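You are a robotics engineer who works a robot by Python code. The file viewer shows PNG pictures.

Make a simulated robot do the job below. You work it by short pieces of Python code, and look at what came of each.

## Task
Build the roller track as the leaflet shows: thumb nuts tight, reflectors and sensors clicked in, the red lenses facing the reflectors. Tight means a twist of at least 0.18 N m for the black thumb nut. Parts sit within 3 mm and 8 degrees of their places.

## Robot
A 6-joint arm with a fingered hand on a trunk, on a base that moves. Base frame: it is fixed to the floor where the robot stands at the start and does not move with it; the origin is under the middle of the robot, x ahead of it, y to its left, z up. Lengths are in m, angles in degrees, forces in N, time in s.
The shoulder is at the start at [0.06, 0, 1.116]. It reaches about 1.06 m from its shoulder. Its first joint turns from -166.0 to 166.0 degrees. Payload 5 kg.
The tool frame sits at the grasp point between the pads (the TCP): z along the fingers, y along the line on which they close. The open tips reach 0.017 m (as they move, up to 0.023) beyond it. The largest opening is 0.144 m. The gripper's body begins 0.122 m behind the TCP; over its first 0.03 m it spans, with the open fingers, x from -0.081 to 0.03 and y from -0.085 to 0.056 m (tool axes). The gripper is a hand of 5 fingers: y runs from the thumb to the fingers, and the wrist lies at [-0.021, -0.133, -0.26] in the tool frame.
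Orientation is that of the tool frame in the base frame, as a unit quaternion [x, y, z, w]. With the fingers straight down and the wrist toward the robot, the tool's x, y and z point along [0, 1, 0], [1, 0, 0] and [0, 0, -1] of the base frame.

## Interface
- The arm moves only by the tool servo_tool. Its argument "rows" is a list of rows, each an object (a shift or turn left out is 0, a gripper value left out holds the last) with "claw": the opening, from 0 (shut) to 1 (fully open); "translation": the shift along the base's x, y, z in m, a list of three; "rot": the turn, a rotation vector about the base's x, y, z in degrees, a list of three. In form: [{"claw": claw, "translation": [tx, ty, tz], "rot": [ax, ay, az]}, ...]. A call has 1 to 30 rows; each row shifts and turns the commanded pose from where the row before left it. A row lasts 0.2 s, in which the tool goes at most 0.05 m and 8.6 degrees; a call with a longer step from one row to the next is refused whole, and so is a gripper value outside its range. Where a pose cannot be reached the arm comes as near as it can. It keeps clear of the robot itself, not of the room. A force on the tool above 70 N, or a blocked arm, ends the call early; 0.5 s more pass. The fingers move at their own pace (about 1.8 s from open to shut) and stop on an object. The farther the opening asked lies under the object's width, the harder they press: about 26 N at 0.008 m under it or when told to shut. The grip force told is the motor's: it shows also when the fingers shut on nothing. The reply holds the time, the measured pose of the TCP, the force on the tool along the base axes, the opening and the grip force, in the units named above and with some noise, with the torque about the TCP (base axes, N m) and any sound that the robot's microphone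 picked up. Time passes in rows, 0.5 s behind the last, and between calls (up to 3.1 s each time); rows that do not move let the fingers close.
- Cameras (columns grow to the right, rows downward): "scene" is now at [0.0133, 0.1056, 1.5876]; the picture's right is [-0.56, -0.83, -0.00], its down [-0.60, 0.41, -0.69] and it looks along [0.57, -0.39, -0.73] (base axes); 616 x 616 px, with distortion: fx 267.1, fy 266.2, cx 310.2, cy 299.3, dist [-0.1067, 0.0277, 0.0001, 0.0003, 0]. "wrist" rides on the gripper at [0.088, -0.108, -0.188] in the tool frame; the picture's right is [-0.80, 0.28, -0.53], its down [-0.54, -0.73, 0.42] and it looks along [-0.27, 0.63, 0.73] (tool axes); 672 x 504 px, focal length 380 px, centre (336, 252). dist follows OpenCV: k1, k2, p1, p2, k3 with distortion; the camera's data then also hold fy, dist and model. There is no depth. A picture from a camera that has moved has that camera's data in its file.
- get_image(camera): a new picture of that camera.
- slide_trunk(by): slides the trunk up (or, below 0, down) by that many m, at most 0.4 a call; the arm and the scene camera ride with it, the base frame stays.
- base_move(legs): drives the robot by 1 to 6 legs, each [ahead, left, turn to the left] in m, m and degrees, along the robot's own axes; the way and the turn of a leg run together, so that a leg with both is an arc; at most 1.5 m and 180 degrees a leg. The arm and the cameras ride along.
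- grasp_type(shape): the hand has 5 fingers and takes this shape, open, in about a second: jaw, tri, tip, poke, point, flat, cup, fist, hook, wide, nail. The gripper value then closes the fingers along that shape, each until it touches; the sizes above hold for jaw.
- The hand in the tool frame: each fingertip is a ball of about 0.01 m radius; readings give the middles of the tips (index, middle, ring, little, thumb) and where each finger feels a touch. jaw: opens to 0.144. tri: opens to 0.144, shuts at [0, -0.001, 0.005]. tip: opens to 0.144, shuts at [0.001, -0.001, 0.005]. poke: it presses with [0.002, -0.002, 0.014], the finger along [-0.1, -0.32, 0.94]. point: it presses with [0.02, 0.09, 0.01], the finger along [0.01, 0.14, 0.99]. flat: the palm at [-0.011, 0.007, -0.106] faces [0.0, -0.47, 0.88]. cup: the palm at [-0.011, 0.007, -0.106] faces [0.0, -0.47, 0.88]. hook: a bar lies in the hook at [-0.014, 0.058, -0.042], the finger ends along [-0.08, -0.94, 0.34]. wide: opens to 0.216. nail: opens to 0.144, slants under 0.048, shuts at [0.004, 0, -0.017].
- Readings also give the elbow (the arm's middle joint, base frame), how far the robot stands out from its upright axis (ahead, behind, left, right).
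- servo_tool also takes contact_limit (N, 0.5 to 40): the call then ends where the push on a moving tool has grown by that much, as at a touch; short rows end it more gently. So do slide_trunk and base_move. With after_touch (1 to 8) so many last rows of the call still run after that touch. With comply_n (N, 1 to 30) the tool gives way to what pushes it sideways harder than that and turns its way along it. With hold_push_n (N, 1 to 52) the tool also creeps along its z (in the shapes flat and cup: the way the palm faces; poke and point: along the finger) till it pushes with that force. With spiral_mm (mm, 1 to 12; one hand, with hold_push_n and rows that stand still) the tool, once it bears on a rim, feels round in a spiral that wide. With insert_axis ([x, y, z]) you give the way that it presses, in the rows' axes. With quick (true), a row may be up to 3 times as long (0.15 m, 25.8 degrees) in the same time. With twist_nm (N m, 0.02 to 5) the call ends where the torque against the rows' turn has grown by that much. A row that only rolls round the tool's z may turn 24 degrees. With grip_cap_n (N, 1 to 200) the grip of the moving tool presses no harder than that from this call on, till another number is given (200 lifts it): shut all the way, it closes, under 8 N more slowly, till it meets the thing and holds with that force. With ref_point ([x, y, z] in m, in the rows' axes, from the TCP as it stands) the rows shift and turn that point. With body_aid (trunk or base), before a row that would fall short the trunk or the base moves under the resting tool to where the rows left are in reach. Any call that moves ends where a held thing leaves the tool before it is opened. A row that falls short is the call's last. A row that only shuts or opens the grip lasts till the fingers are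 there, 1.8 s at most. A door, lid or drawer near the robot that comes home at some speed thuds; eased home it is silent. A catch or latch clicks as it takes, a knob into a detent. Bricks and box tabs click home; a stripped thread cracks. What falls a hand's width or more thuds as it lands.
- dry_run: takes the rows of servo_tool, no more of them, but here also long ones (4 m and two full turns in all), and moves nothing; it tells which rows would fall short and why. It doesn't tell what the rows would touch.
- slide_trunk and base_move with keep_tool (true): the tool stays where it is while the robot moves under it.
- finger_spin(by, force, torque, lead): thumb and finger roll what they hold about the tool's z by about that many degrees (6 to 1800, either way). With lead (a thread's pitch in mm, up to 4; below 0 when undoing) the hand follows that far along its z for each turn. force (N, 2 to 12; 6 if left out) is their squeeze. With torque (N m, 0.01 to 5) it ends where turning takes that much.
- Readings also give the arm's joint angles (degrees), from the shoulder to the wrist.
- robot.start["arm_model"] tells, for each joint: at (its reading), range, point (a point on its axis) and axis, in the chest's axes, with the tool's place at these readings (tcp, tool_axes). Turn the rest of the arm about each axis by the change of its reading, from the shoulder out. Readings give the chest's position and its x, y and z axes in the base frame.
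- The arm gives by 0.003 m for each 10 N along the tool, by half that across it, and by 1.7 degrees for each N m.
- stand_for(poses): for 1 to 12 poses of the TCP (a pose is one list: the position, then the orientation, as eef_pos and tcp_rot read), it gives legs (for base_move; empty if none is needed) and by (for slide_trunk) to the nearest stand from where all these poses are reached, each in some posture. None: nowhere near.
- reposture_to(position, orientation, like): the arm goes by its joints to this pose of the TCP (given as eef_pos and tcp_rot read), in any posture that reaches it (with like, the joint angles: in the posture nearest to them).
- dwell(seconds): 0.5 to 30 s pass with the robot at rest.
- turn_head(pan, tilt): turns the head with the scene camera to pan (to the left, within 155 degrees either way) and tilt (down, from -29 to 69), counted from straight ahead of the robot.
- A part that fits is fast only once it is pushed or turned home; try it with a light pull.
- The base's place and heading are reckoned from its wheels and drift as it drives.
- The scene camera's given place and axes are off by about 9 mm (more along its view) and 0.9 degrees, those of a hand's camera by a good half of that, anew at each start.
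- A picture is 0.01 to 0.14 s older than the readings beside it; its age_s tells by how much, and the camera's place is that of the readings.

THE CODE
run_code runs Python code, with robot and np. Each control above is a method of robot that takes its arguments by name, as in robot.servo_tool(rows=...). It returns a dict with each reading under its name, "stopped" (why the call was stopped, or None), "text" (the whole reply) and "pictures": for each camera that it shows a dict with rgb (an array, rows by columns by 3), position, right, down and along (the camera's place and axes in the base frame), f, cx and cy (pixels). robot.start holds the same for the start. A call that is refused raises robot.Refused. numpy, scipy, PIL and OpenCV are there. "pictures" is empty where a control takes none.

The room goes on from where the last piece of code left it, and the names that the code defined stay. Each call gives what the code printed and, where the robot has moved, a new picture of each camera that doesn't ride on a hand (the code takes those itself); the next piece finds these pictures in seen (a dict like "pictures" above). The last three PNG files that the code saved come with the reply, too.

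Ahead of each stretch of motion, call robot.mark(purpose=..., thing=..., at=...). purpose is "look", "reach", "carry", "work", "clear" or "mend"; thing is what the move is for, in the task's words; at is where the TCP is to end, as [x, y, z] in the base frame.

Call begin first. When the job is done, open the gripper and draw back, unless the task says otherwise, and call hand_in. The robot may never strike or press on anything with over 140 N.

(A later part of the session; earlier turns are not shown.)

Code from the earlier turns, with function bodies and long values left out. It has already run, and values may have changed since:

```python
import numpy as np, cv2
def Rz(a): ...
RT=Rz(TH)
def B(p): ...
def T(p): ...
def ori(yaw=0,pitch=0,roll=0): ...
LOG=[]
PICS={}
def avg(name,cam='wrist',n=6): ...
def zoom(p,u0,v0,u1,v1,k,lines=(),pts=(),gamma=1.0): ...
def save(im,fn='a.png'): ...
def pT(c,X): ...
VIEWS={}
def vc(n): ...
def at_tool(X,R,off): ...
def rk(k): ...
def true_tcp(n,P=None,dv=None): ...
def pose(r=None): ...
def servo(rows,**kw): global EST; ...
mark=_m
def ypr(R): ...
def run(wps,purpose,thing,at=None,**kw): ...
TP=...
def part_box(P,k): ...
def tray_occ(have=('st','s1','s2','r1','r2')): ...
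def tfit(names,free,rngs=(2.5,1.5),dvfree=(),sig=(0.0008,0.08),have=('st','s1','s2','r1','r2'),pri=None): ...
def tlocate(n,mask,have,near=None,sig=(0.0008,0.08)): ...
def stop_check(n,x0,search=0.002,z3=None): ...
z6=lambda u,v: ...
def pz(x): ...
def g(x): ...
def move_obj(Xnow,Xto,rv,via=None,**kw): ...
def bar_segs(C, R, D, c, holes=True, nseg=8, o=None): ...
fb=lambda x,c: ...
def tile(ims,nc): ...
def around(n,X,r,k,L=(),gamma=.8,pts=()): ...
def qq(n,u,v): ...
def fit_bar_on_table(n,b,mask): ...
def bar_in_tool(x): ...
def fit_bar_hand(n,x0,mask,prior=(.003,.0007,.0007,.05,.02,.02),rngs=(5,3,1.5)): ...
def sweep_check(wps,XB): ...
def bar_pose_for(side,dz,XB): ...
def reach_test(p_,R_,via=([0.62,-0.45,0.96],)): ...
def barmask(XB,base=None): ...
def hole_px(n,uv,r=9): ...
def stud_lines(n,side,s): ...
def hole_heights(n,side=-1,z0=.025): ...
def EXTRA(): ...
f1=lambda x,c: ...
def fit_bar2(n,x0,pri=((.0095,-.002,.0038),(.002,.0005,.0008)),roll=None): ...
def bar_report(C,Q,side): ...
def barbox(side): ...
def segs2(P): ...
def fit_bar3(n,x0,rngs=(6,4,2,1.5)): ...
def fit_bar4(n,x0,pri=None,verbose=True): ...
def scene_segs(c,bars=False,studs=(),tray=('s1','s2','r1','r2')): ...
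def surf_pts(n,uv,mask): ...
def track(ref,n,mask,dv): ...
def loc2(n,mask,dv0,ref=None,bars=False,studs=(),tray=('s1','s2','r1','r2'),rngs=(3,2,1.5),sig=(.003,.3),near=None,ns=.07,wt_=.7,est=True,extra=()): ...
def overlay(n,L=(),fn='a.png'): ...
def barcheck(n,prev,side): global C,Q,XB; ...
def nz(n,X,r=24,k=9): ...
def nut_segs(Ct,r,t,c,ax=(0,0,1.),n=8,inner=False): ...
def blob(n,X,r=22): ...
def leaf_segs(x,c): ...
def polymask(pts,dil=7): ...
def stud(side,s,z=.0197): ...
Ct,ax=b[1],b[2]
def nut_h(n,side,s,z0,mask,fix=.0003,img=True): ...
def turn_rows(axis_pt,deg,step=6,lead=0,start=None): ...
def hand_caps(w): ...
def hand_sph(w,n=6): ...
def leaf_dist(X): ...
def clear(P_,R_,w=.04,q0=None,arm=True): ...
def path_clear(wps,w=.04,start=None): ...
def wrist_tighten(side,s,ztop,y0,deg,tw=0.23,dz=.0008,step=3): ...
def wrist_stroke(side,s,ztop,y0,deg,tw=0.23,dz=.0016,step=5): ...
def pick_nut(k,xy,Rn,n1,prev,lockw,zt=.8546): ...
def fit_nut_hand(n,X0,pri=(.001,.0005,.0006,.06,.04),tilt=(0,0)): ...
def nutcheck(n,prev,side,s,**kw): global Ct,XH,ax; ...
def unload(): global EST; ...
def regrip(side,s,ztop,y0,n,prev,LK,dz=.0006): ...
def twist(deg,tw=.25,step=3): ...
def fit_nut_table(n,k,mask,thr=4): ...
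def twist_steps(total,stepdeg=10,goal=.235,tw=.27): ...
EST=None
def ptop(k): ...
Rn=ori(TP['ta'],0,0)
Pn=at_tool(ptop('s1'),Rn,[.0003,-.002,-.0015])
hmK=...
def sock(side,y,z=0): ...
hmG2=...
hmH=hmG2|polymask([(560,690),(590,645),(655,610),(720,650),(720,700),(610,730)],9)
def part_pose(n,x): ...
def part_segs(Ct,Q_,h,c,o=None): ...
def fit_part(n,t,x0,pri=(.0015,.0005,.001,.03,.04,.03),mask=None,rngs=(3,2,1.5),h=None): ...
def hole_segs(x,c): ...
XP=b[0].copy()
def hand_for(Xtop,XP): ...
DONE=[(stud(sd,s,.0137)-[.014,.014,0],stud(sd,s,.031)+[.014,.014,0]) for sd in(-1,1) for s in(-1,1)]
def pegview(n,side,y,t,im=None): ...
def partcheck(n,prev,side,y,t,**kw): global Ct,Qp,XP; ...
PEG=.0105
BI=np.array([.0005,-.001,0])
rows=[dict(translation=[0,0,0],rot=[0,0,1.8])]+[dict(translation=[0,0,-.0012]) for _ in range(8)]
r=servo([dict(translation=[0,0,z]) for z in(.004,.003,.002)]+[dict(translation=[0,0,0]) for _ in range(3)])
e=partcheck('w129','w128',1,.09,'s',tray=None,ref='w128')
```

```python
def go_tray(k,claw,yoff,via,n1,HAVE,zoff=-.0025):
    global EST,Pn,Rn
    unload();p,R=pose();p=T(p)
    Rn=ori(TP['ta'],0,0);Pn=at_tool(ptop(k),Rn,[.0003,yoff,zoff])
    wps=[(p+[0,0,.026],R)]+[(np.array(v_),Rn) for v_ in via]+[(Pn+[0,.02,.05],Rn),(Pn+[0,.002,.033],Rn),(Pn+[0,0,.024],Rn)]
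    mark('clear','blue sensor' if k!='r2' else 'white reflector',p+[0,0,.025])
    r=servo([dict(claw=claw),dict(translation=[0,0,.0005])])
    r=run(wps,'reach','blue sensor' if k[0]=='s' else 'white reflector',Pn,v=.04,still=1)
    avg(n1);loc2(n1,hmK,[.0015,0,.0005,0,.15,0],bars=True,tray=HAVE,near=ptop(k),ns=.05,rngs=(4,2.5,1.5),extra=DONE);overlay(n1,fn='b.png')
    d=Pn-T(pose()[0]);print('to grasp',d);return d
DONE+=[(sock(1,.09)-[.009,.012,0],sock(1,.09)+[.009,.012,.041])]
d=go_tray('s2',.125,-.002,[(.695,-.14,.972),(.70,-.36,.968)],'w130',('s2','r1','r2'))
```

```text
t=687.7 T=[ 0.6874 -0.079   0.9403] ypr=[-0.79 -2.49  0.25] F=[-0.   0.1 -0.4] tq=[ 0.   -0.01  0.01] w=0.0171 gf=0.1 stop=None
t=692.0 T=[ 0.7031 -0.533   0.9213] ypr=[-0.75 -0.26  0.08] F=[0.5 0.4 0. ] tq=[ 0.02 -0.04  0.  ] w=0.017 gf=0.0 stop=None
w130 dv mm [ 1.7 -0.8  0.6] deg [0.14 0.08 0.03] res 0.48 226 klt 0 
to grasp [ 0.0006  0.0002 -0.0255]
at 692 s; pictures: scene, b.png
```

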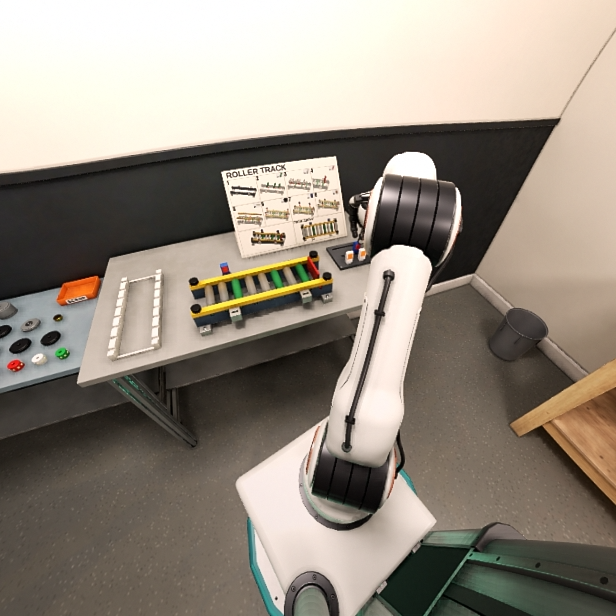

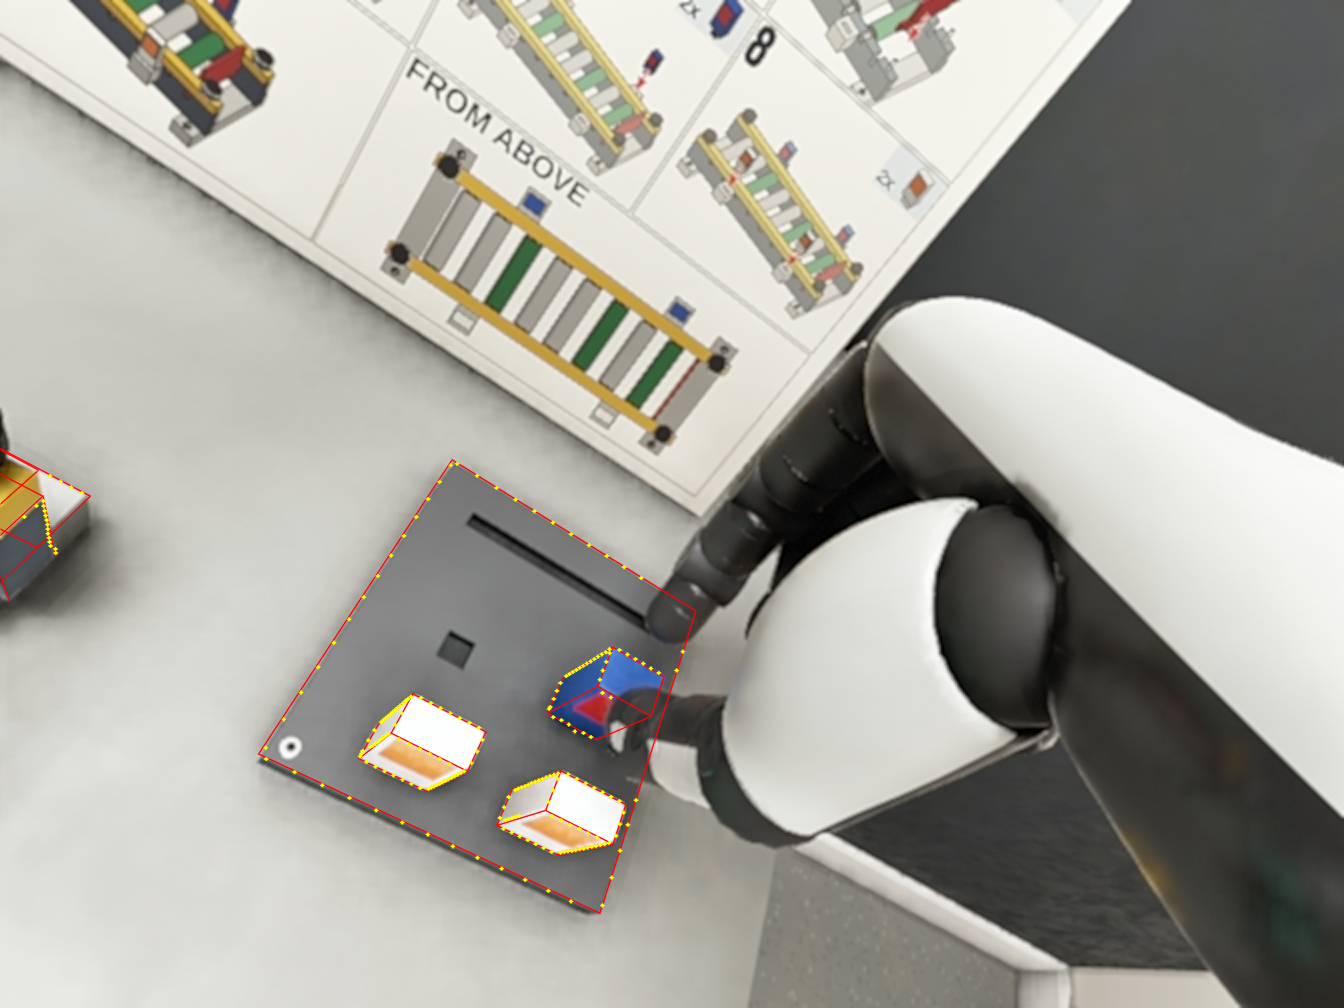

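```python
def take(k,d,n1,n2,prev,HAVE,yclose=-.0002):
    r=servo([dict(translation=list(B([d[0],d[1],-.003])))]+[dict(translation=[0,0,(d[2]+.004)/5]) for _ in range(5)],contact_limit=2.5)
    if r['stopped']: return None
    avg(n1);loc2(n1,hmK,VIEWS[prev]['dv'],bars=True,tray=HAVE,near=ptop(k),ns=.05,ref=prev,extra=DONE);p,R=true_tcp(n1);off=(ptop(k)-p)@R;print('top in tool',off)
    assert abs(off[0])<.003 and abs(off[1]+.001)<.003
    r=servo([dict(translation=list(pose()[1]@[off[0]-.0003,off[1]-yclose+.0005,min(max(off[2]+.0025,0),.0015)])),dict(claw=0.0)],grip_cap_n=12);print(r['fingertips'][0],r['fingertips'][4])
    avg(n2+'g')
    r=servo([dict(translation=[0,0,z]) for z in(.002,.004,.006,.008)],contact_limit=6)
    avg(n2);return r
mark('reach','blue sensor',Pn)
r=take('s2',d,'w131','w132','w130',('s2','r1','r2'))
HAVE=('r1','r2')
loc2('w132g',hmH,VIEWS['w131']['dv'],bars=True,tray=HAVE,near=ptop('s2'),ns=.05,ref='w131',est=False,extra=DONE)
loc2('w132',hmH,VIEWS['w131']['dv'],bars=True,tray=HAVE,near=ptop('s2'),ns=.05,ref='w131',extra=DONE)
x0=np.r_[.0002,-.0003,-.0023,0,0,0]
a=fit_part('w132g','s',x0);b=fit_part('w132','s',a[0]);save(tile([a[3],b[3]],2),'a.png')
```

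```text
t=693.5 T=[ 0.7053 -0.5328  0.8944] ypr=[-0.76 -0.26  0.21] F=[ 0.5 -1.2 -0.1] tq=[0.04 0.02 0.01] w=0.017 gf=0.1 stop=None
w131 dv mm [ 0.2 -0.3  2.6] deg [0.08 0.1  0.09] res 0.49 213 klt 129 0.09
top in tool [-0.     -0.0021 -0.0018]
t=694.8 T=[ 0.7018 -0.5327  0.8952] ypr=[-0.78 -0.3   0.17] F=[-0.1 -0.2  0.5] tq=[0.01 0.02 0.01] w=0.012 gf=12.2 stop=None
    touch: [[0.0011, 0.0065, 0.0062], -, -, -, [-0.0004, -0.0091, 0.0048]]
[0.0005, 0.0138, 0.0041] [0.0, -0.0176, 0.0042]
t=696.1 T=[ 0.7026 -0.532   0.9159] ypr=[-0.91 -0.29  0.14] F=[ 0.2 -0.5 -0.4] tq=[-0.02  0.   -0.01] w=0.0127 gf=12.1 stop=None
    touch: [[0.0006, 0.0084, 0.0065], -, -, -, [-0.0001, -0.0085, 0.0065]]
w132g dv mm [ 2.4 -0.6  1.1] deg [0.04 0.15 0.09] res 0.53 183 klt 152 0.06
w132 dv mm [ 1.1 -1.5  0.3] deg [0.05 0.11 0.21] res 0.6 191 klt 175 0.09
w132g part in tool [-0.1 -0.6 -1.9] [ 0.1 -0.7 -2.3] 0.3 39 world rot [-0.5 -0.   2.2]
w132 part in tool [-0.  -0.6 -1.9] [-0.2 -0.9 -2.5] 0.1 13 world rot [-0.7 -0.4  2.4]
at 696 s; pictures: scene, a.png
```

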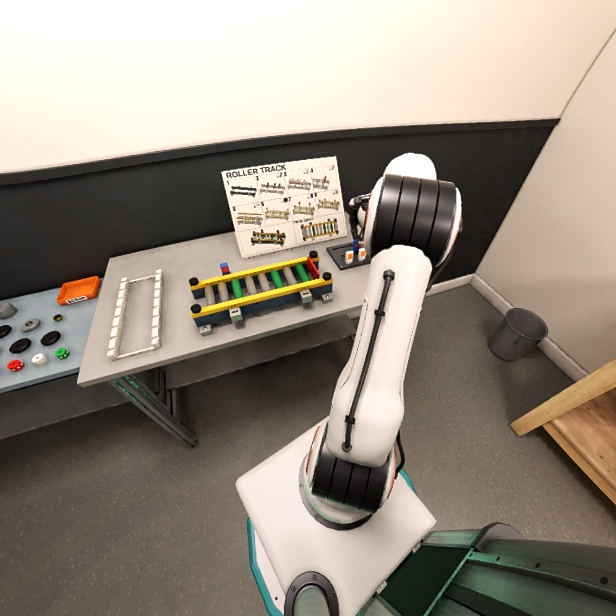

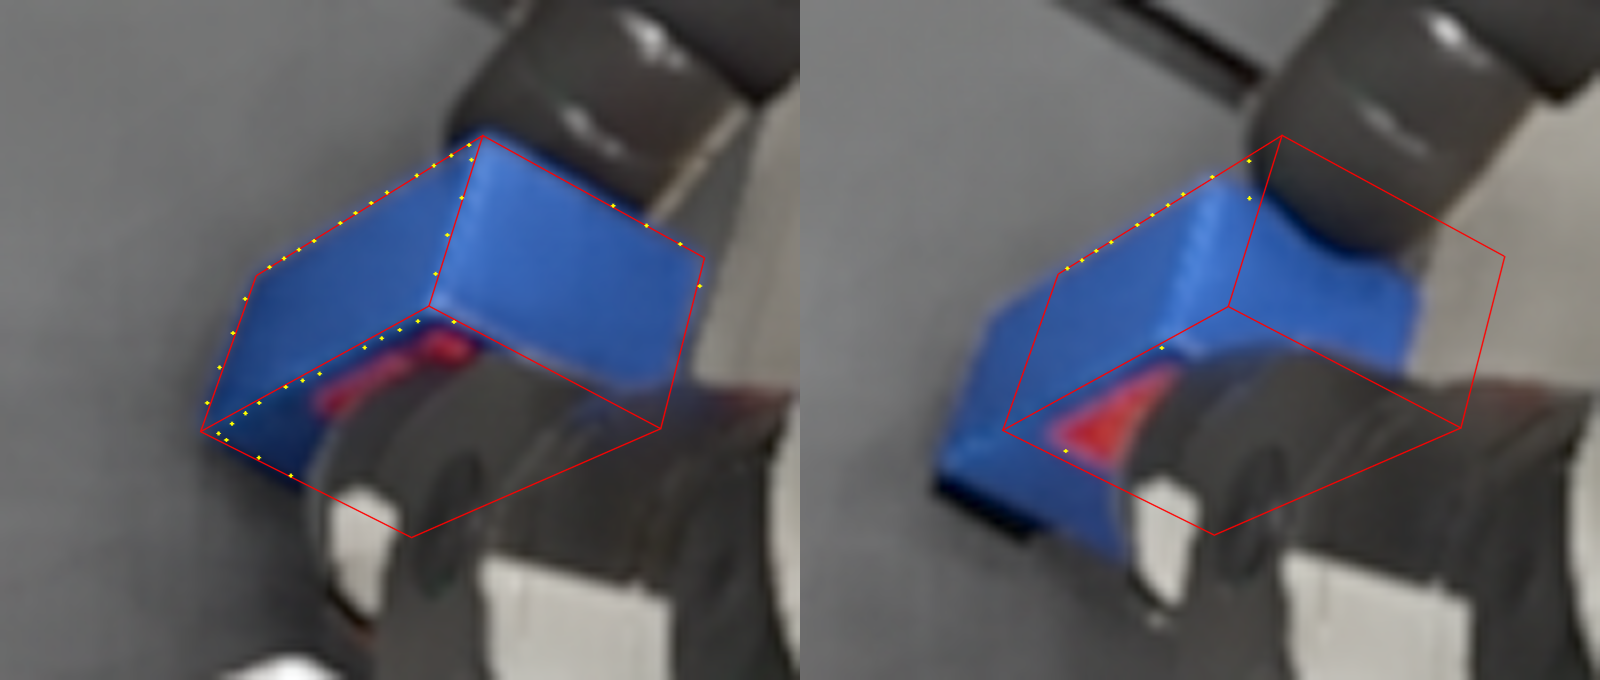

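```python
hmG3=hmG2|polymask([(640,600),(644,632),(668,654),(690,648),(705,620)],3)|polymask([(625,690),(645,674),(680,676),(690,700)],3)
best=None
for z in(.005,.007,.009):
    b=fit_part('w132','s',np.r_[0,-.0006,z,0,0,np.radians(-2)],mask=hmG3,rngs=(4,2.5,1.5),pri=(.0015,.0005,.002,.03,.04,.03))
    if z==.007: best=b
b=best;Ct,Qp=b[1],b[2]
print('top',Ct,'peg end',Ct-Qp[:,2]*(.0404+PEG),'in tray it was',a[1],a[1]-a[2][:,2]*(.0404+PEG))
xh2=np.array([.7033,-.4825,0])+Rz(TP['ta'])@[0,-.05,TP['tz']];c=vc('w132')
L=[(pT(c,s),(255,255,0)) for s in hole_segs([xh2[0],xh2[1],.0053,.0054],0)]
save(tile([b[3],zoom(PICS['w132'],265,295,365,380,8,L,gamma=.6)],2),'a.png')
for l in LOG[-3:]: print(l['t'],l['contact_force'],l['grip_width'],l['grasp_force'])
```

```text
w132 part in tool [ 0.4 -1.   8.3] [ 1.6 -0.2 -2. ] 0.21 33 world rot [0.  1.4 1.8]
w132 part in tool [ 0.3 -0.8  8.8] [ 1.5 -0.2 -1.8] 0.16 32 world rot [0.  1.4 1.7]
w132 part in tool [ 0.1 -0.6  9.3] [ 1.4 -0.2 -1.8] 0.18 32 world rot [0.  1.2 1.7]
top [ 0.7029 -0.5326  0.9072] peg end [ 0.7017 -0.5326  0.8563] in tray it was [ 0.7032 -0.533   0.8978] [ 0.7032 -0.5334  0.8469]
693.5 [0.2, -1.3, -0.1] 0.017 0.1
694.8 [-0.2, -0.2, 0.5] 0.012 12.2
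696.1 [0.1, -0.5, -0.4] 0.0127 12.1
at 696 s; pictures: a.png
```

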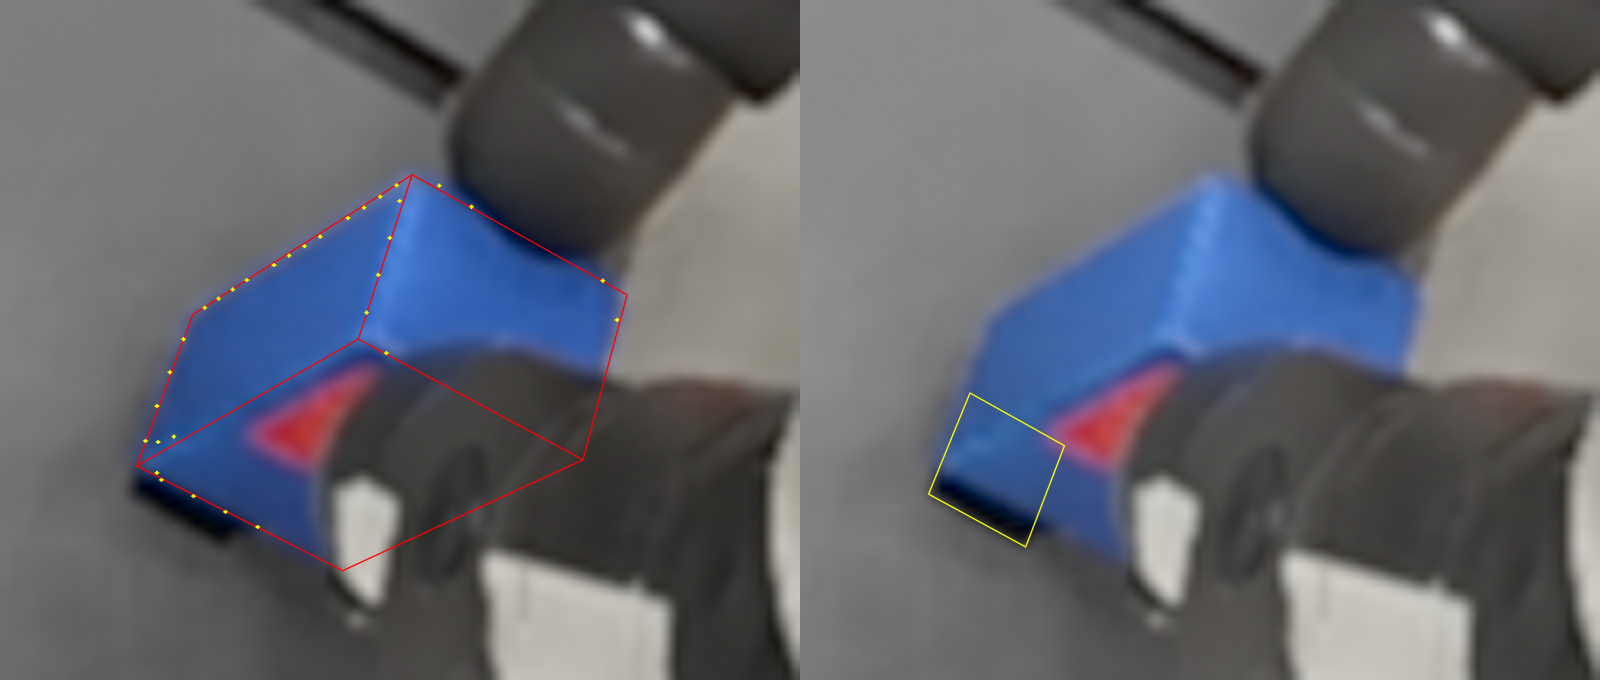

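```python
mark('mend','blue sensor',T(pose()[0])-[0,0,.019])
rows=[dict(translation=list(B([.0011,-.0005,-.001])))]+[dict(translation=[0,0,-.0018]) for _ in range(6)]
r=servo(rows,contact_limit=2.5)
avg('w133');loc2('w133',hmH|hmG3,VIEWS['w132']['dv'],bars=True,tray=HAVE,near=ptop('s2'),ns=.05,ref='w132',extra=DONE)
b2=fit_part('w133','s',b[0],mask=hmG3,rngs=(4,2.5,1.5),pri=(.0015,.0005,.002,.03,.04,.03));print('top',b2[1],'peg end',b2[1]-b2[2][:,2]*(.0404+PEG));save(b2[3],'a.png')
```

```text
t=698.2 T=[ 0.7028 -0.5341  0.9061] ypr=[-0.8  -0.34  0.12] F=[0.3 0.6 1.4] tq=[-0.01  0.01  0.02] w=0.0126 gf=11.7 stop=stopped in row 7: the force on the tool changed by as much as was asked; the commanded pose now lies on the row's line, as far along as the tool got
    touch: [[0.0016, 0.0077, 0.0065], -, -, -, [0.0005, -0.0077, 0.0059]]
w133 dv mm [ 2.2 -0.6  0.6] deg [0.11 0.13 0.11] res 0.58 189 klt 151 0.06
w133 part in tool [ 0.3 -0.8  8.7] [ 1.  -0.  -1.6] 0.18 31 world rot [0.2 0.8 1.5]
top [ 0.704  -0.5338  0.8975] peg end [ 0.7034 -0.5336  0.8466]
at 698 s; pictures: scene, a.png
```

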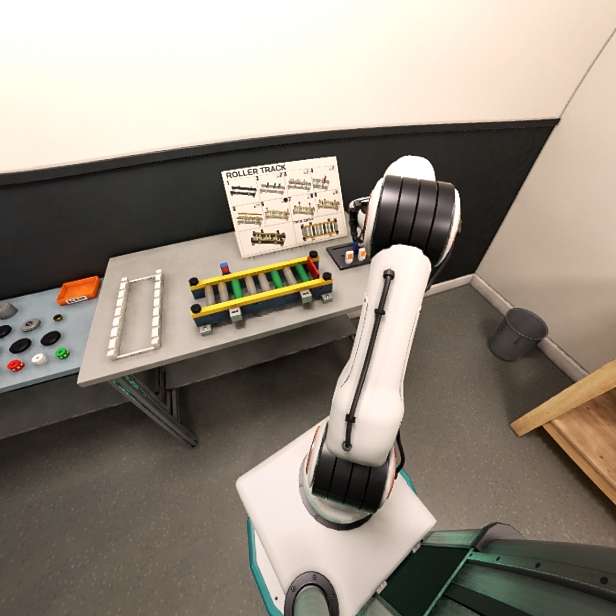

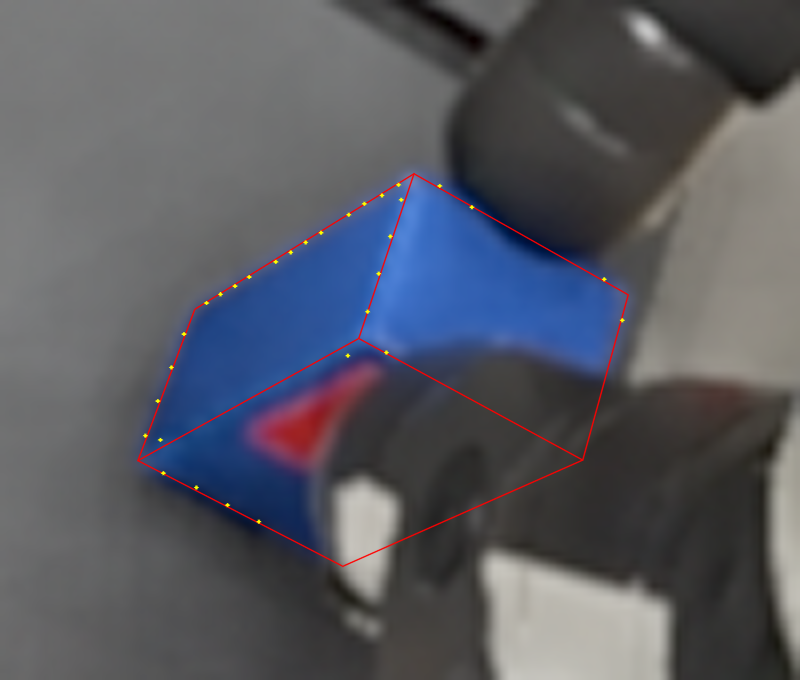

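```python
p,R=pose();top=np.array([.7035,-.5331,.8978]);Pg=at_tool(top,R,[.0003,-.0018,-.0022]);d=Pg-T(p);print(d)
rows=[dict(claw=.125),dict(translation=list(B([d[0],d[1],-.001])))]+[dict(translation=[0,0,(d[2]+.001)/3]) for _ in range(3)]
r=servo(rows,contact_limit=3)
avg('w134');loc2('w134',hmK,VIEWS['w133']['dv'],bars=True,tray=HAVE,near=ptop('s2'),ns=.05,ref='w133',extra=DONE)
a=fit_part('w134','s',np.r_[.0003,-.0018,-.0022,0,0,0],mask=hmK,pri=(.0015,.0015,.0005,.03,.04,.03));off=a[0][:3]
r=servo([dict(translation=list(pose()[1]@[off[0]-.0003,off[1]+.0005,0])),dict(claw=0.0),dict(translation=[0,0,0])],grip_cap_n=16);print(r['fingertips'][0],r['fingertips'][4])
avg('w135');loc2('w135',hmH,VIEWS['w134']['dv'],bars=True,tray=HAVE,near=ptop('s2'),ns=.05,ref='w134',extra=DONE);a=fit_part('w135','s',np.r_[.0003,-.0004,-.0022,0,0,0])
mark('carry','blue sensor',sock(1,-.11,.04))
r=servo([dict(translation=[0,0,.002]) for _ in range(2)]+[dict(translation=[0,0,0]) for _ in range(2)],contact_limit=4)
avg('w136');loc2('w136',hmH,VIEWS['w135']['dv'],bars=True,tray=HAVE,near=ptop('s2'),ns=.05,ref='w135',extra=DONE);b=fit_part('w136','s',a[0],rngs=(5,3,1.5));save(tile([a[3],b[3]],2),'a.png')
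```

```text
[ 0.0005  0.0007 -0.0106]
t=700.0 T=[ 0.7046 -0.5333  0.8948] ypr=[-0.77 -0.27  0.14] F=[-0.1 -1.6 -0.1] tq=[-0.   -0.03 -0.02] w=0.0173 gf=0.0 stop=None
w134 dv mm [ 0.6 -0.2  1.7] deg [0.13 0.18 0.09] res 0.57 183 klt 145 0.06
w134 part in tool [-0.2 -0.9 -2.3] [ 0.8 -0.8 -1.7] 0.24 35 world rot [-0.5  0.7  1.6]
t=701.0 T=[ 0.7047 -0.5334  0.8948] ypr=[-0.77 -0.29  0.11] F=[-0.3 -0.4  0.1] tq=[0.01 0.   0.03] w=0.0149 gf=15.3 stop=None
    mean force: [0.15, -0.22, 0.55] | touch: [[0.0011, 0.0075, 0.0047], -, -, -, [0.0001, -0.0077, 0.005]]
[0.0009, 0.0152, 0.0047] [-0.0002, -0.0171, 0.0041]
w135 dv mm [ 0.9 -0.2  1.8] deg [0.1  0.22 0.06] res 0.67 178 klt 162 0.04
w135 part in tool [-0.2 -0.5 -2.4] [ 1.  -0.3 -2.2] 0.23 40 world rot [-0.1  1.   2. ]
t=701.9 T=[ 0.7045 -0.5351  0.9003] ypr=[-0.82 -0.43  0.13] F=[ 0.2 -0.1 -0.2] tq=[-0.04  0.02 -0.04] w=0.0116 gf=16.2 stop=None
    mean force: [-0.23, 0.45, -0.07] | touch: [[0.0019, 0.0075, 0.0046], -, -, -, [0.0004, -0.0075, 0.0038]]
w136 dv mm [1.1 1.  1. ] deg [0.08 0.32 0.09] res 0.63 185 klt 163 0.06
w136 part in tool [-0.1 -0.6 -2.2] [ 1.7 -0.2 -3.4] 0.16 39 world rot [-0.   1.6  3.2]
at 702 s; pictures: scene, a.png
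```

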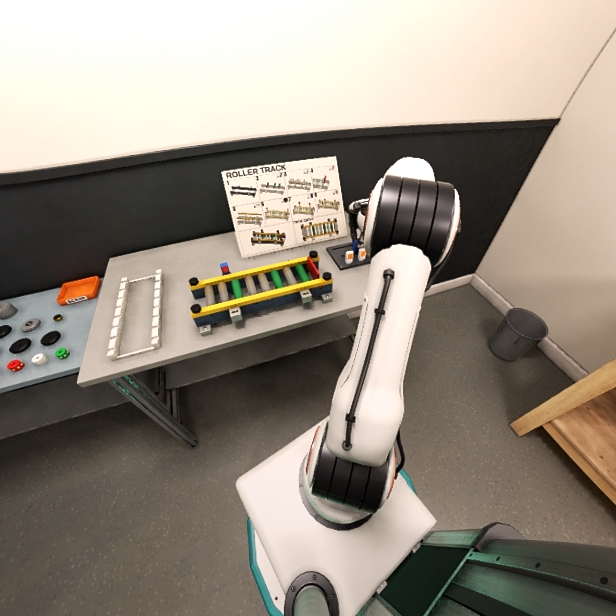

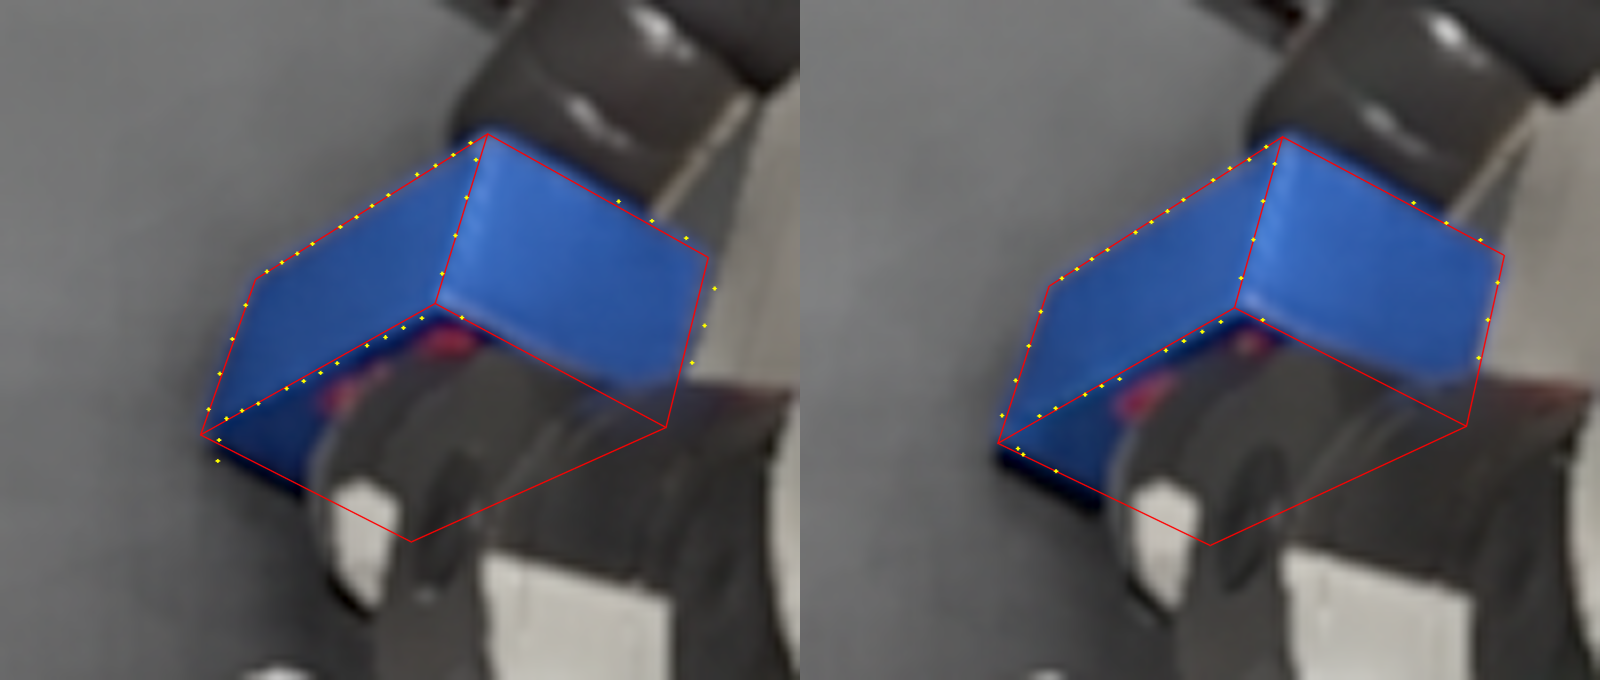

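```python
import inspect
print(pose(), b[0], HAVE, DONE, BI)
```

```text
(array([ 0.5535, -0.6892,  0.9006]), array([[ 0.256 ,  0.9667,  0.0027],
       [ 0.9667, -0.256 ,  0.0029],
       [ 0.0035,  0.0019, -1.    ]])) [-0.0001 -0.0006 -0.0022  0.0294 -0.0043 -0.0588] ('r1', 'r2') [(array([ 0.5347, -0.3642,  0.9136]), array([ 0.5627, -0.3362,  0.9309])), (array([0.5383, 0.0038, 0.9136]), array([0.5663, 0.0318, 0.9309])), (array([ 0.6467, -0.3653,  0.9136]), array([ 0.6747, -0.3373,  0.9309])), (array([0.6503, 0.0027, 0.9136]), array([0.6783, 0.0307, 0.9309])), (array([ 0.6775, -0.0895,  0.8999]), array([ 0.6955, -0.0655,  0.9409]))] [ 0.0005 -0.001   0.    ]
at 702 s; pictures: none, as the robot has not moved
```

```python
r=servo([dict(translation=[0,0,z]) for z in(.0015,.002,.003,.004,.005,.005,.004)],contact_limit=4)
avg('w137');loc2('w137',hmH,VIEWS['w136']['dv'],bars=True,tray=HAVE,near=ptop('s2'),ns=.05,ref='w136',extra=DONE)
b=fit_part('w137','s',b[0],pri=(.002,.0005,.002,.05,.05,.05));save(tile([zoom(PICS['w137'],240,270,390,400,6,gamma=.7),b[3]],2),'a.png');print(r['fingertips'])
```

```text
t=703.7 T=[ 0.7025 -0.5333  0.9252] ypr=[-0.76 -0.3   0.07] F=[ 0.3  1.  -0.5] tq=[ 0.    0.03 -0.01] w=0.0116 gf=15.8 stop=None
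    touch: [[0.0009, 0.0079, 0.0047], -, -, -, [-0.0003, -0.0083, 0.0042]]
w137 dv mm [ 2.2 -0.3 -0.3] deg [0.14 0.26 0.01] res 0.57 190 klt 167 0.1
w137 part in tool [-0.1 -0.6 -2.1] [ 1.9 -0.5 -3.9] 0.19 35 world rot [-0.3  1.8  3.7]
[[0.0009, 0.0152, 0.0047], [-0.0117, -0.0033, -0.0831], [-0.0346, -0.0059, -0.0933], [-0.0523, -0.0075, -0.0997], [-0.0002, -0.0171, 0.0041]]
at 704 s; pictures: scene, a.png
```

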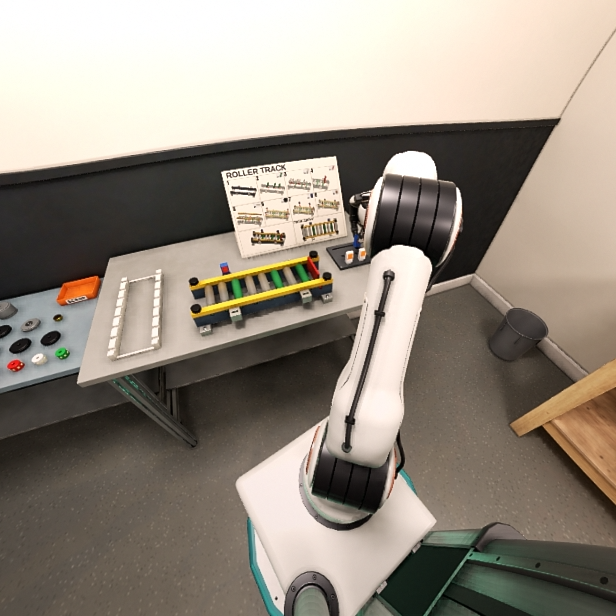

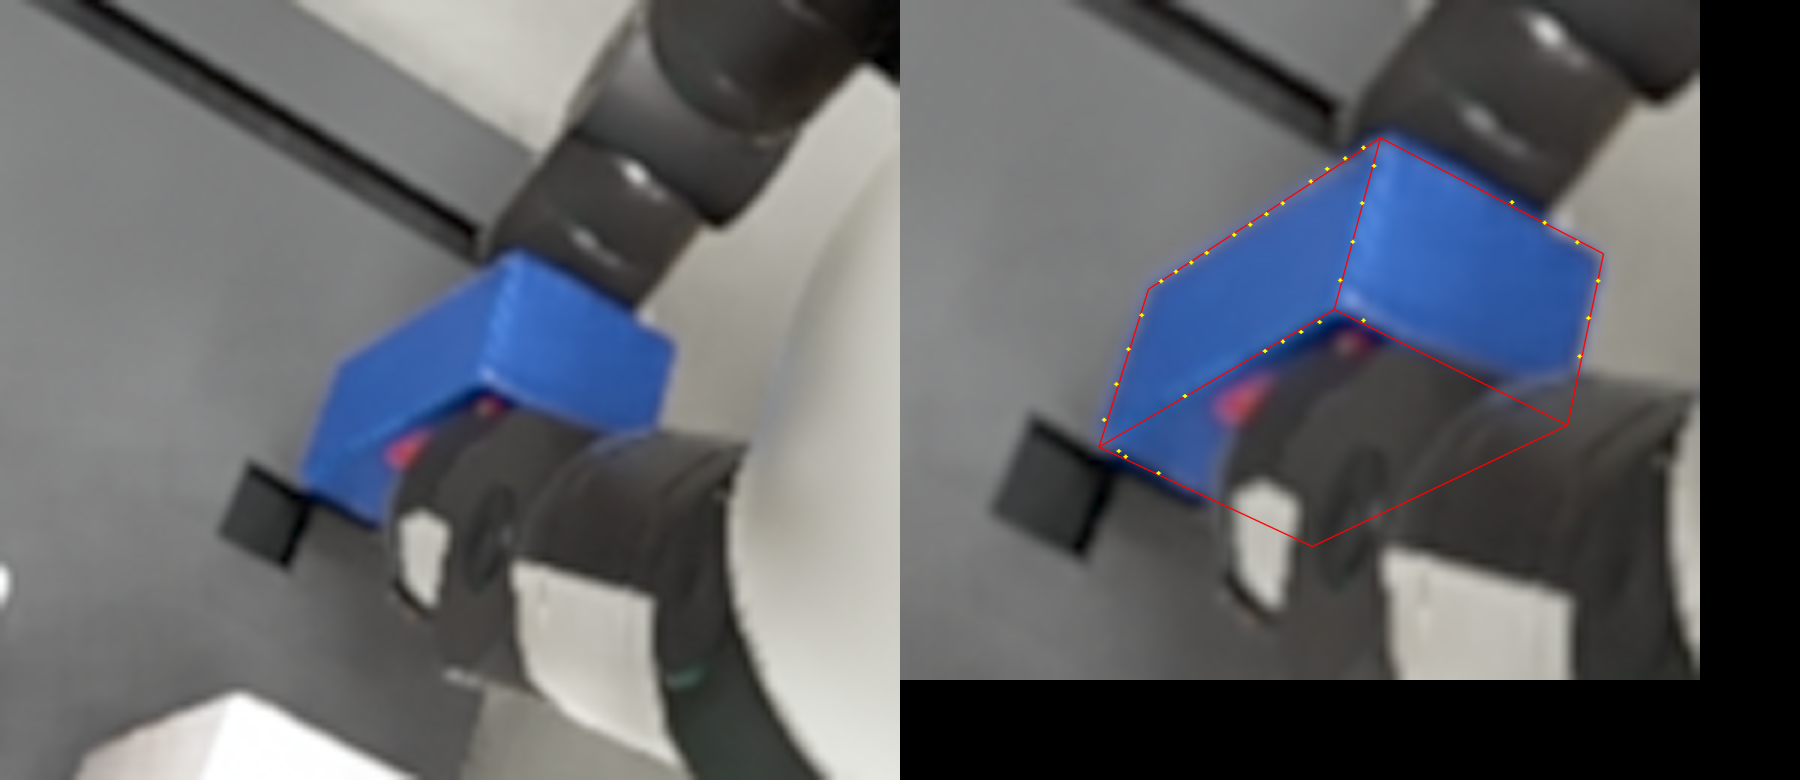

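```python
print('XP s1',(XP[:3]*1000).round(1),np.degrees(XP[3:]).round(1))
print([k for k in PICS if k.startswith('w12') or k.startswith('w13')])
for n in [k for k in PICS if (k.startswith('w12') or k.startswith('w13')) and k in VIEWS]:
    try:
        p,R=true_tcp(n);print(n,p.round(4),np.round(ypr(RT@R),2))
        x=fit_part(n,'s',[0,-.0005,-.002,0,0,0],pri=(.002,.001,.002,.08,.08,.08))
    except Exception as ex: print(n,ex)
for l in LOG[-22:]:
    print(l['t'],T(l['eef_pos']).round(4),l.get('touch'),l['fingertips'][0],l['fingertips'][4])
```

```text
XP s1 [ 0.4 -0.3 -2.4] [ 3.2 -0.4  1.7]
['w12', 'w13', 'w120', 'w121', 'w122', 'w123', 'w124', 'w125', 'w126', 'w127', 'w128', 'w129', 'w130', 'w131', 'w132g', 'w132', 'w133', 'w134', 'w135', 'w136', 'w137']
w12 [ 0.6089 -0.0967  0.9374] [-90.3   -9.97  -0.07]
w12 part in tool [-1.3 -1.1 -1.1] [-0.1  1.7  1.8] 0.26 8 world rot [ -6.6  -9.3 -91.1]
w13 [ 0.6027 -0.0978  0.9224] [-90.33  -9.98  -0.04]
w13 part in tool [-1.6 -1.1 -1.2] [-0.   1.7  1.9] 0.35 8 world rot [ -6.5  -9.3 -91.2]
w120 [0.5531 0.0182 0.929 ] [23.77 -0.25 -0.22]
w120 part in tool [-0.5 -0.9 -1. ] [-0.2 -1.3  1.6] 0.18 13 world rot [-1.4 -0.8 22.7]
w121 [ 0.7096 -0.4835  0.9252] [-0.75  0.25  0.32]
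w121 part in tool [-0.8 -0.9 -1.3] [ 0.9  0.1 -1.4] 0.62 6 world rot [0.4 1.1 1.2]
w122 [ 0.7048 -0.4821  0.9166] [-0.25 -0.05 -0.34]
w122 part in tool [-0.3 -1.1 -0.8] [3.  1.5 0.4] 0.21 16 world rot [ 1.2  2.9 -0.1]
w123 [ 0.7057 -0.4825  0.8979] [-0.27  0.02 -0.35]
w123 part in tool [-0.3 -1.4 -0.7] [ 1.9  0.1 -1.2] 0.26 41 world rot [-0.2  1.9  1.5]
w124 [ 0.705  -0.4828  0.8962] [-0.3   0.   -0.37]
w124 part in tool [-0.  -0.5 -2.6] [ 0.9 -0.4 -3.2] 0.22 38 world rot [-0.7  0.9  3.5]
w125 [ 0.7051 -0.4839  0.9228] [-0.35  0.02 -0.43]
w125 part in tool [ 0.2 -0.3 -3. ] [ 2.7 -0.2 -2.7] 0.2 34 world rot [-0.6  2.7  2.9]
w126 [ 0.6867 -0.0767  0.9576] [-2.96 -2.59  0.44]
w126 part in tool [-0.  -0.2 -2.3] [ 3.  -0.3  0.8] 0.3 39 world rot [ 0.1  0.5 -3.2]
w127 [ 0.6878 -0.0786  0.94  ] [-2.98 -2.57  0.44]
w127 part in tool [ 0.  -0.3 -2.2] [2.3 0.1 2.9] 0.23 38 world rot [ 0.6 -0.3 -5.3]
w128 [ 0.6878 -0.0784  0.9377] [-0.62 -2.74  0.38]
w128 part in tool [ 0.2 -0.1 -2.3] [ 2.9 -0.4  2.1] 0.27 36 world rot [ 0.   0.2 -2.2]
w129 [ 0.688  -0.0783  0.9385] [-0.71 -2.38  0.29]
w129 part in tool [ 0.1 -0.3 -2.1] [ 2.7 -0.1  2.1] 0.24 34 world rot [ 0.3  0.4 -2.2]
w130 [ 0.7046 -0.5332  0.9215] [-0.72 -0.19  0.23]
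w130 part in tool [ 0.4 -0.2 -2.5] [4.2 0.6 1.9] 0.16 12 world rot [ 0.8  4.  -2. ]
w131 [ 0.7053 -0.5327  0.8967] [-0.67 -0.16  0.29]
w131 part in tool [-0.3 -1.2 -1.2] [ 2.1 -0.3 -2.2] 0.23 39 world rot [0.  2.  2.1]
w132g [ 0.7038 -0.5329  0.8959] [-0.69 -0.15  0.21]
w132g part in tool [ 0.  -0.7 -1.9] [ 0.1 -0.6 -3.7] 0.13 35 world rot [-0.4 -0.   3.5]
w132 [ 0.7037 -0.533   0.916 ] [-0.7  -0.18  0.18]
w132 part in tool [ 0.1 -0.5 -1.9] [-1.  -1.7 -0.1] 0.08 13 world rot [-1.6 -1.2 -0. ]
w133 [ 0.7048 -0.5341  0.9063] [-0.69 -0.21  0.22]
w133 part in tool [ 0.2 -0.6 -1.8] [-1.6 -1.8 -1.8] 0.1 16 world rot [-1.6 -1.8  1.7]
w134 [ 0.7047 -0.5328  0.896 ] [-0.68 -0.09  0.27]
w134 part in tool [-0.3 -0.6 -2.3] [ 1.  -0.8 -3.5] 0.18 39 world rot [-0.5  0.9  3.4]
w135 [ 0.7049 -0.5331  0.896 ] [-0.72 -0.07  0.21]
w135 part in tool [-0.1 -0.5 -2.6] [ 1.5 -0.1 -3.4] 0.16 39 world rot [0.1 1.4 3.2]
w136 [ 0.7047 -0.5336  0.9006] [-0.73 -0.11  0.2 ]
w136 part in tool [-0.2 -0.5 -2. ] [ 1.7 -0.2 -3.8] 0.17 38 world rot [0.  1.6 3.6]
w137 [ 0.7039 -0.5331  0.9242] [-0.75 -0.04  0.21]
w137 part in tool [-0.2 -0.5 -2. ] [ 1.8 -0.5 -3.7] 0.17 35 world rot [-0.3  1.8  3.5]
663.2 [0.5524 0.0186 0.9287] [[0.002, 0.0113, 0.0057], None, None, None, [-0.0021, -0.0131, 0.004]] [0.0031, 0.0192, 0.0061] [-0.0029, -0.0205, 0.0042]
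664.9 [0.5528 0.0176 0.9295] [[-0.0009, 0.0115, 0.0044], None, None, None, [-0.0001, -0.0138, 0.0038]] [0.0016, 0.0189, 0.005] [-0.0024, -0.0223, 0.0035]
666.5 [0.5527 0.0175 0.93  ] None [-0.0004, 0.028, 0.006] [-0.0007, -0.0285, 0.0044]
670.4 [ 0.7084 -0.4832  0.9254] None [0.0006, 0.0186, 0.0048] [-0.0005, -0.0203, 0.004]
672.1 [ 0.7028 -0.4817  0.917 ] None [0.0012, 0.0177, 0.0053] [-0.0005, -0.0203, 0.004]
673.6 [ 0.705  -0.4818  0.8973] None [0.0009, 0.0187, 0.0051] [-0.0005, -0.0203, 0.004]
674.9 [ 0.7036 -0.4825  0.8966] [[0.0002, 0.009, 0.006], None, None, None, [-0.0002, -0.0073, 0.0044]] [0.0016, 0.0148, 0.006] [0.0, -0.0174, 0.0045]
676.5 [ 0.7041 -0.4834  0.9222] [[0.0018, 0.0086, 0.0066], None, None, None, [0.0, -0.0078, 0.0042]] [0.0016, 0.0148, 0.006] [0.0006, -0.0156, 0.0043]
680.4 [ 0.6852 -0.0767  0.9567] [[0.0005, 0.008, 0.0065], None, None, None, [-0.0003, -0.008, 0.0036]] [0.0016, 0.0148, 0.006] [0.0006, -0.0156, 0.0043]
682.9 [ 0.6874 -0.0774  0.9405] [[0.0008, 0.0084, 0.0054], None, None, None, [0.0012, -0.008, 0.0035]] [0.0016, 0.0148, 0.006] [0.0018, -0.0173, 0.0038]
684.9 [ 0.6867 -0.0782  0.9378] [[0.0008, 0.0081, 0.0052], None, None, None, [0.0009, -0.0083, 0.004]] [0.0016, 0.0148, 0.006] [0.0008, -0.0159, 0.0052]
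686.2 [ 0.6872 -0.0775  0.9382] [[0.0011, 0.0085, 0.0052], None, None, None, [0.0011, -0.0075, 0.004]] [0.0016, 0.0148, 0.006] [0.0008, -0.0159, 0.0052]
687.7 [ 0.6871 -0.0791  0.9396] None [0.0008, 0.0188, 0.0056] [0.0011, -0.0195, 0.0035]
692.0 [ 0.703  -0.5323  0.9197] None [0.0008, 0.0188, 0.0056] [-0.0001, -0.0201, 0.0045]
693.5 [ 0.7048 -0.5326  0.8954] None [0.0008, 0.0188, 0.0056] [-0.0001, -0.0201, 0.0045]
694.8 [ 0.7025 -0.5322  0.8943] [[0.0011, 0.0065, 0.0062], None, None, None, [-0.0004, -0.0091, 0.0048]] [0.0005, 0.0138, 0.0041] [0.0, -0.0176, 0.0042]
696.1 [ 0.7021 -0.5325  0.915 ] [[0.0006, 0.0084, 0.0065], None, None, None, [-0.0001, -0.0085, 0.0065]] [0.0015, 0.0152, 0.0056] [0.0, -0.0176, 0.0042]
698.2 [ 0.7032 -0.533   0.9052] [[0.0016, 0.0077, 0.0065], None, None, None, [0.0005, -0.0077, 0.0059]] [0.0015, 0.0152, 0.0056] [0.0, -0.0176, 0.0042]
700.0 [ 0.7041 -0.5322  0.8952] None [0.0008, 0.0168, 0.0061] [-0.0001, -0.0198, 0.0037]
701.0 [ 0.7042 -0.5323  0.8952] [[0.0011, 0.0075, 0.0047], None, None, None, [0.0001, -0.0077, 0.005]] [0.0009, 0.0152, 0.0047] [-0.0002, -0.0171, 0.0041]
701.9 [ 0.7028 -0.5335  0.8992] [[0.0019, 0.0075, 0.0046], None, None, None, [0.0004, -0.0075, 0.0038]] [0.0009, 0.0152, 0.0047] [-0.0002, -0.0171, 0.0041]
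703.7 [ 0.7039 -0.5327  0.9236] [[0.0009, 0.0079, 0.0047], None, None, None, [-0.0003, -0.0083, 0.0042]] [0.0009, 0.0152, 0.0047] [-0.0002, -0.0171, 0.0041]
at 704 s; pictures: none, as the robot has not moved
```

```python
for n in ('w134','w135','w136'):
    x,Ct_,Q_,_=fit_part(n,'s',b[0],pri=(.002,.0005,.002,.05,.05,.05));print('   bias',((Ct_-Q_[:,2]*(.0404+PEG)-ptop('s2'))*1000).round(1))
XP=b[0].copy();XPu=XP.copy();XPu[3:]=np.radians([.6,0,0])
Pt,Rt=hand_for(sock(1,-.11,.0404+PEG+.008),XPu);Pt=Pt+[.0009,-.0005,0];print(Pt,ypr(Rt))
p,R=pose();p=T(p)
wps=[(p+[0,.004,.025],R),(np.array([.704,-.48,.968]),Rt),(np.array([.702,-.34,.973]),Rt),(Pt+[.003,-.012,.012],Rt),(Pt,Rt)]
if path_clear(wps,.016)>10:
    r=run(wps,'carry','blue sensor',sock(1,-.11,.0426),v=.035,still=1)
    e=partcheck('w138',[.0015,0,.0005,0,.2,.1],1,-.11,'s',tray=HAVE);overlay('w138',fn='b.png')
```

```text
w134 part in tool [-0.3 -0.6 -2.1] [ 1.1 -0.7 -3.8] 0.22 37 world rot [-0.5  1.   3.7]
   bias [  0.1  -0.8 -51.3]
w135 part in tool [-0.1 -0.5 -2.6] [ 1.7 -0.1 -3.7] 0.12 38 world rot [0.1 1.6 3.5]
   bias [ -0.2  -0.4 -50.8]
w136 part in tool [-0.1 -0.5 -2.2] [ 1.7 -0.2 -4.1] 0.15 38 world rot [0.  1.6 4. ]
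   bias [ -0.4  -1.1 -46.6]
[ 0.686  -0.2779  0.9567] [-0.5572 -0.6     0.    ]
leaflet clearance mm [119, 127, 131, 134, 135, 135, 135, 134, 134, 135, 137, 141, 145, 148, 147, 145]
t=706.3 T=[ 0.6854 -0.2762  0.9563] ypr=[-0.52 -0.69  0.29] F=[ 0.6 -0.5 -0.4] tq=[-0.01 -0.   -0.02] w=0.0116 gf=15.8 stop=None
    touch: [[0.0009, 0.0084, 0.0055], -, -, -, [0.0004, -0.0076, 0.0041]]
w138 dv mm [ 1.3 -0.9  0.4] deg [-0.06  0.08  0.03] res 0.16 251 klt 0 
w138 part in tool [-0.1 -0.5 -2.1] [ 1.8 -0.6 -2.8] 0.29 40 world rot [-0.4  1.2  2.9]
peg end - socket mouth mm [ 0.3 -0.1  7.9] body bottom above socket 18.4
at 706 s; pictures: scene, a.png, b.png
```

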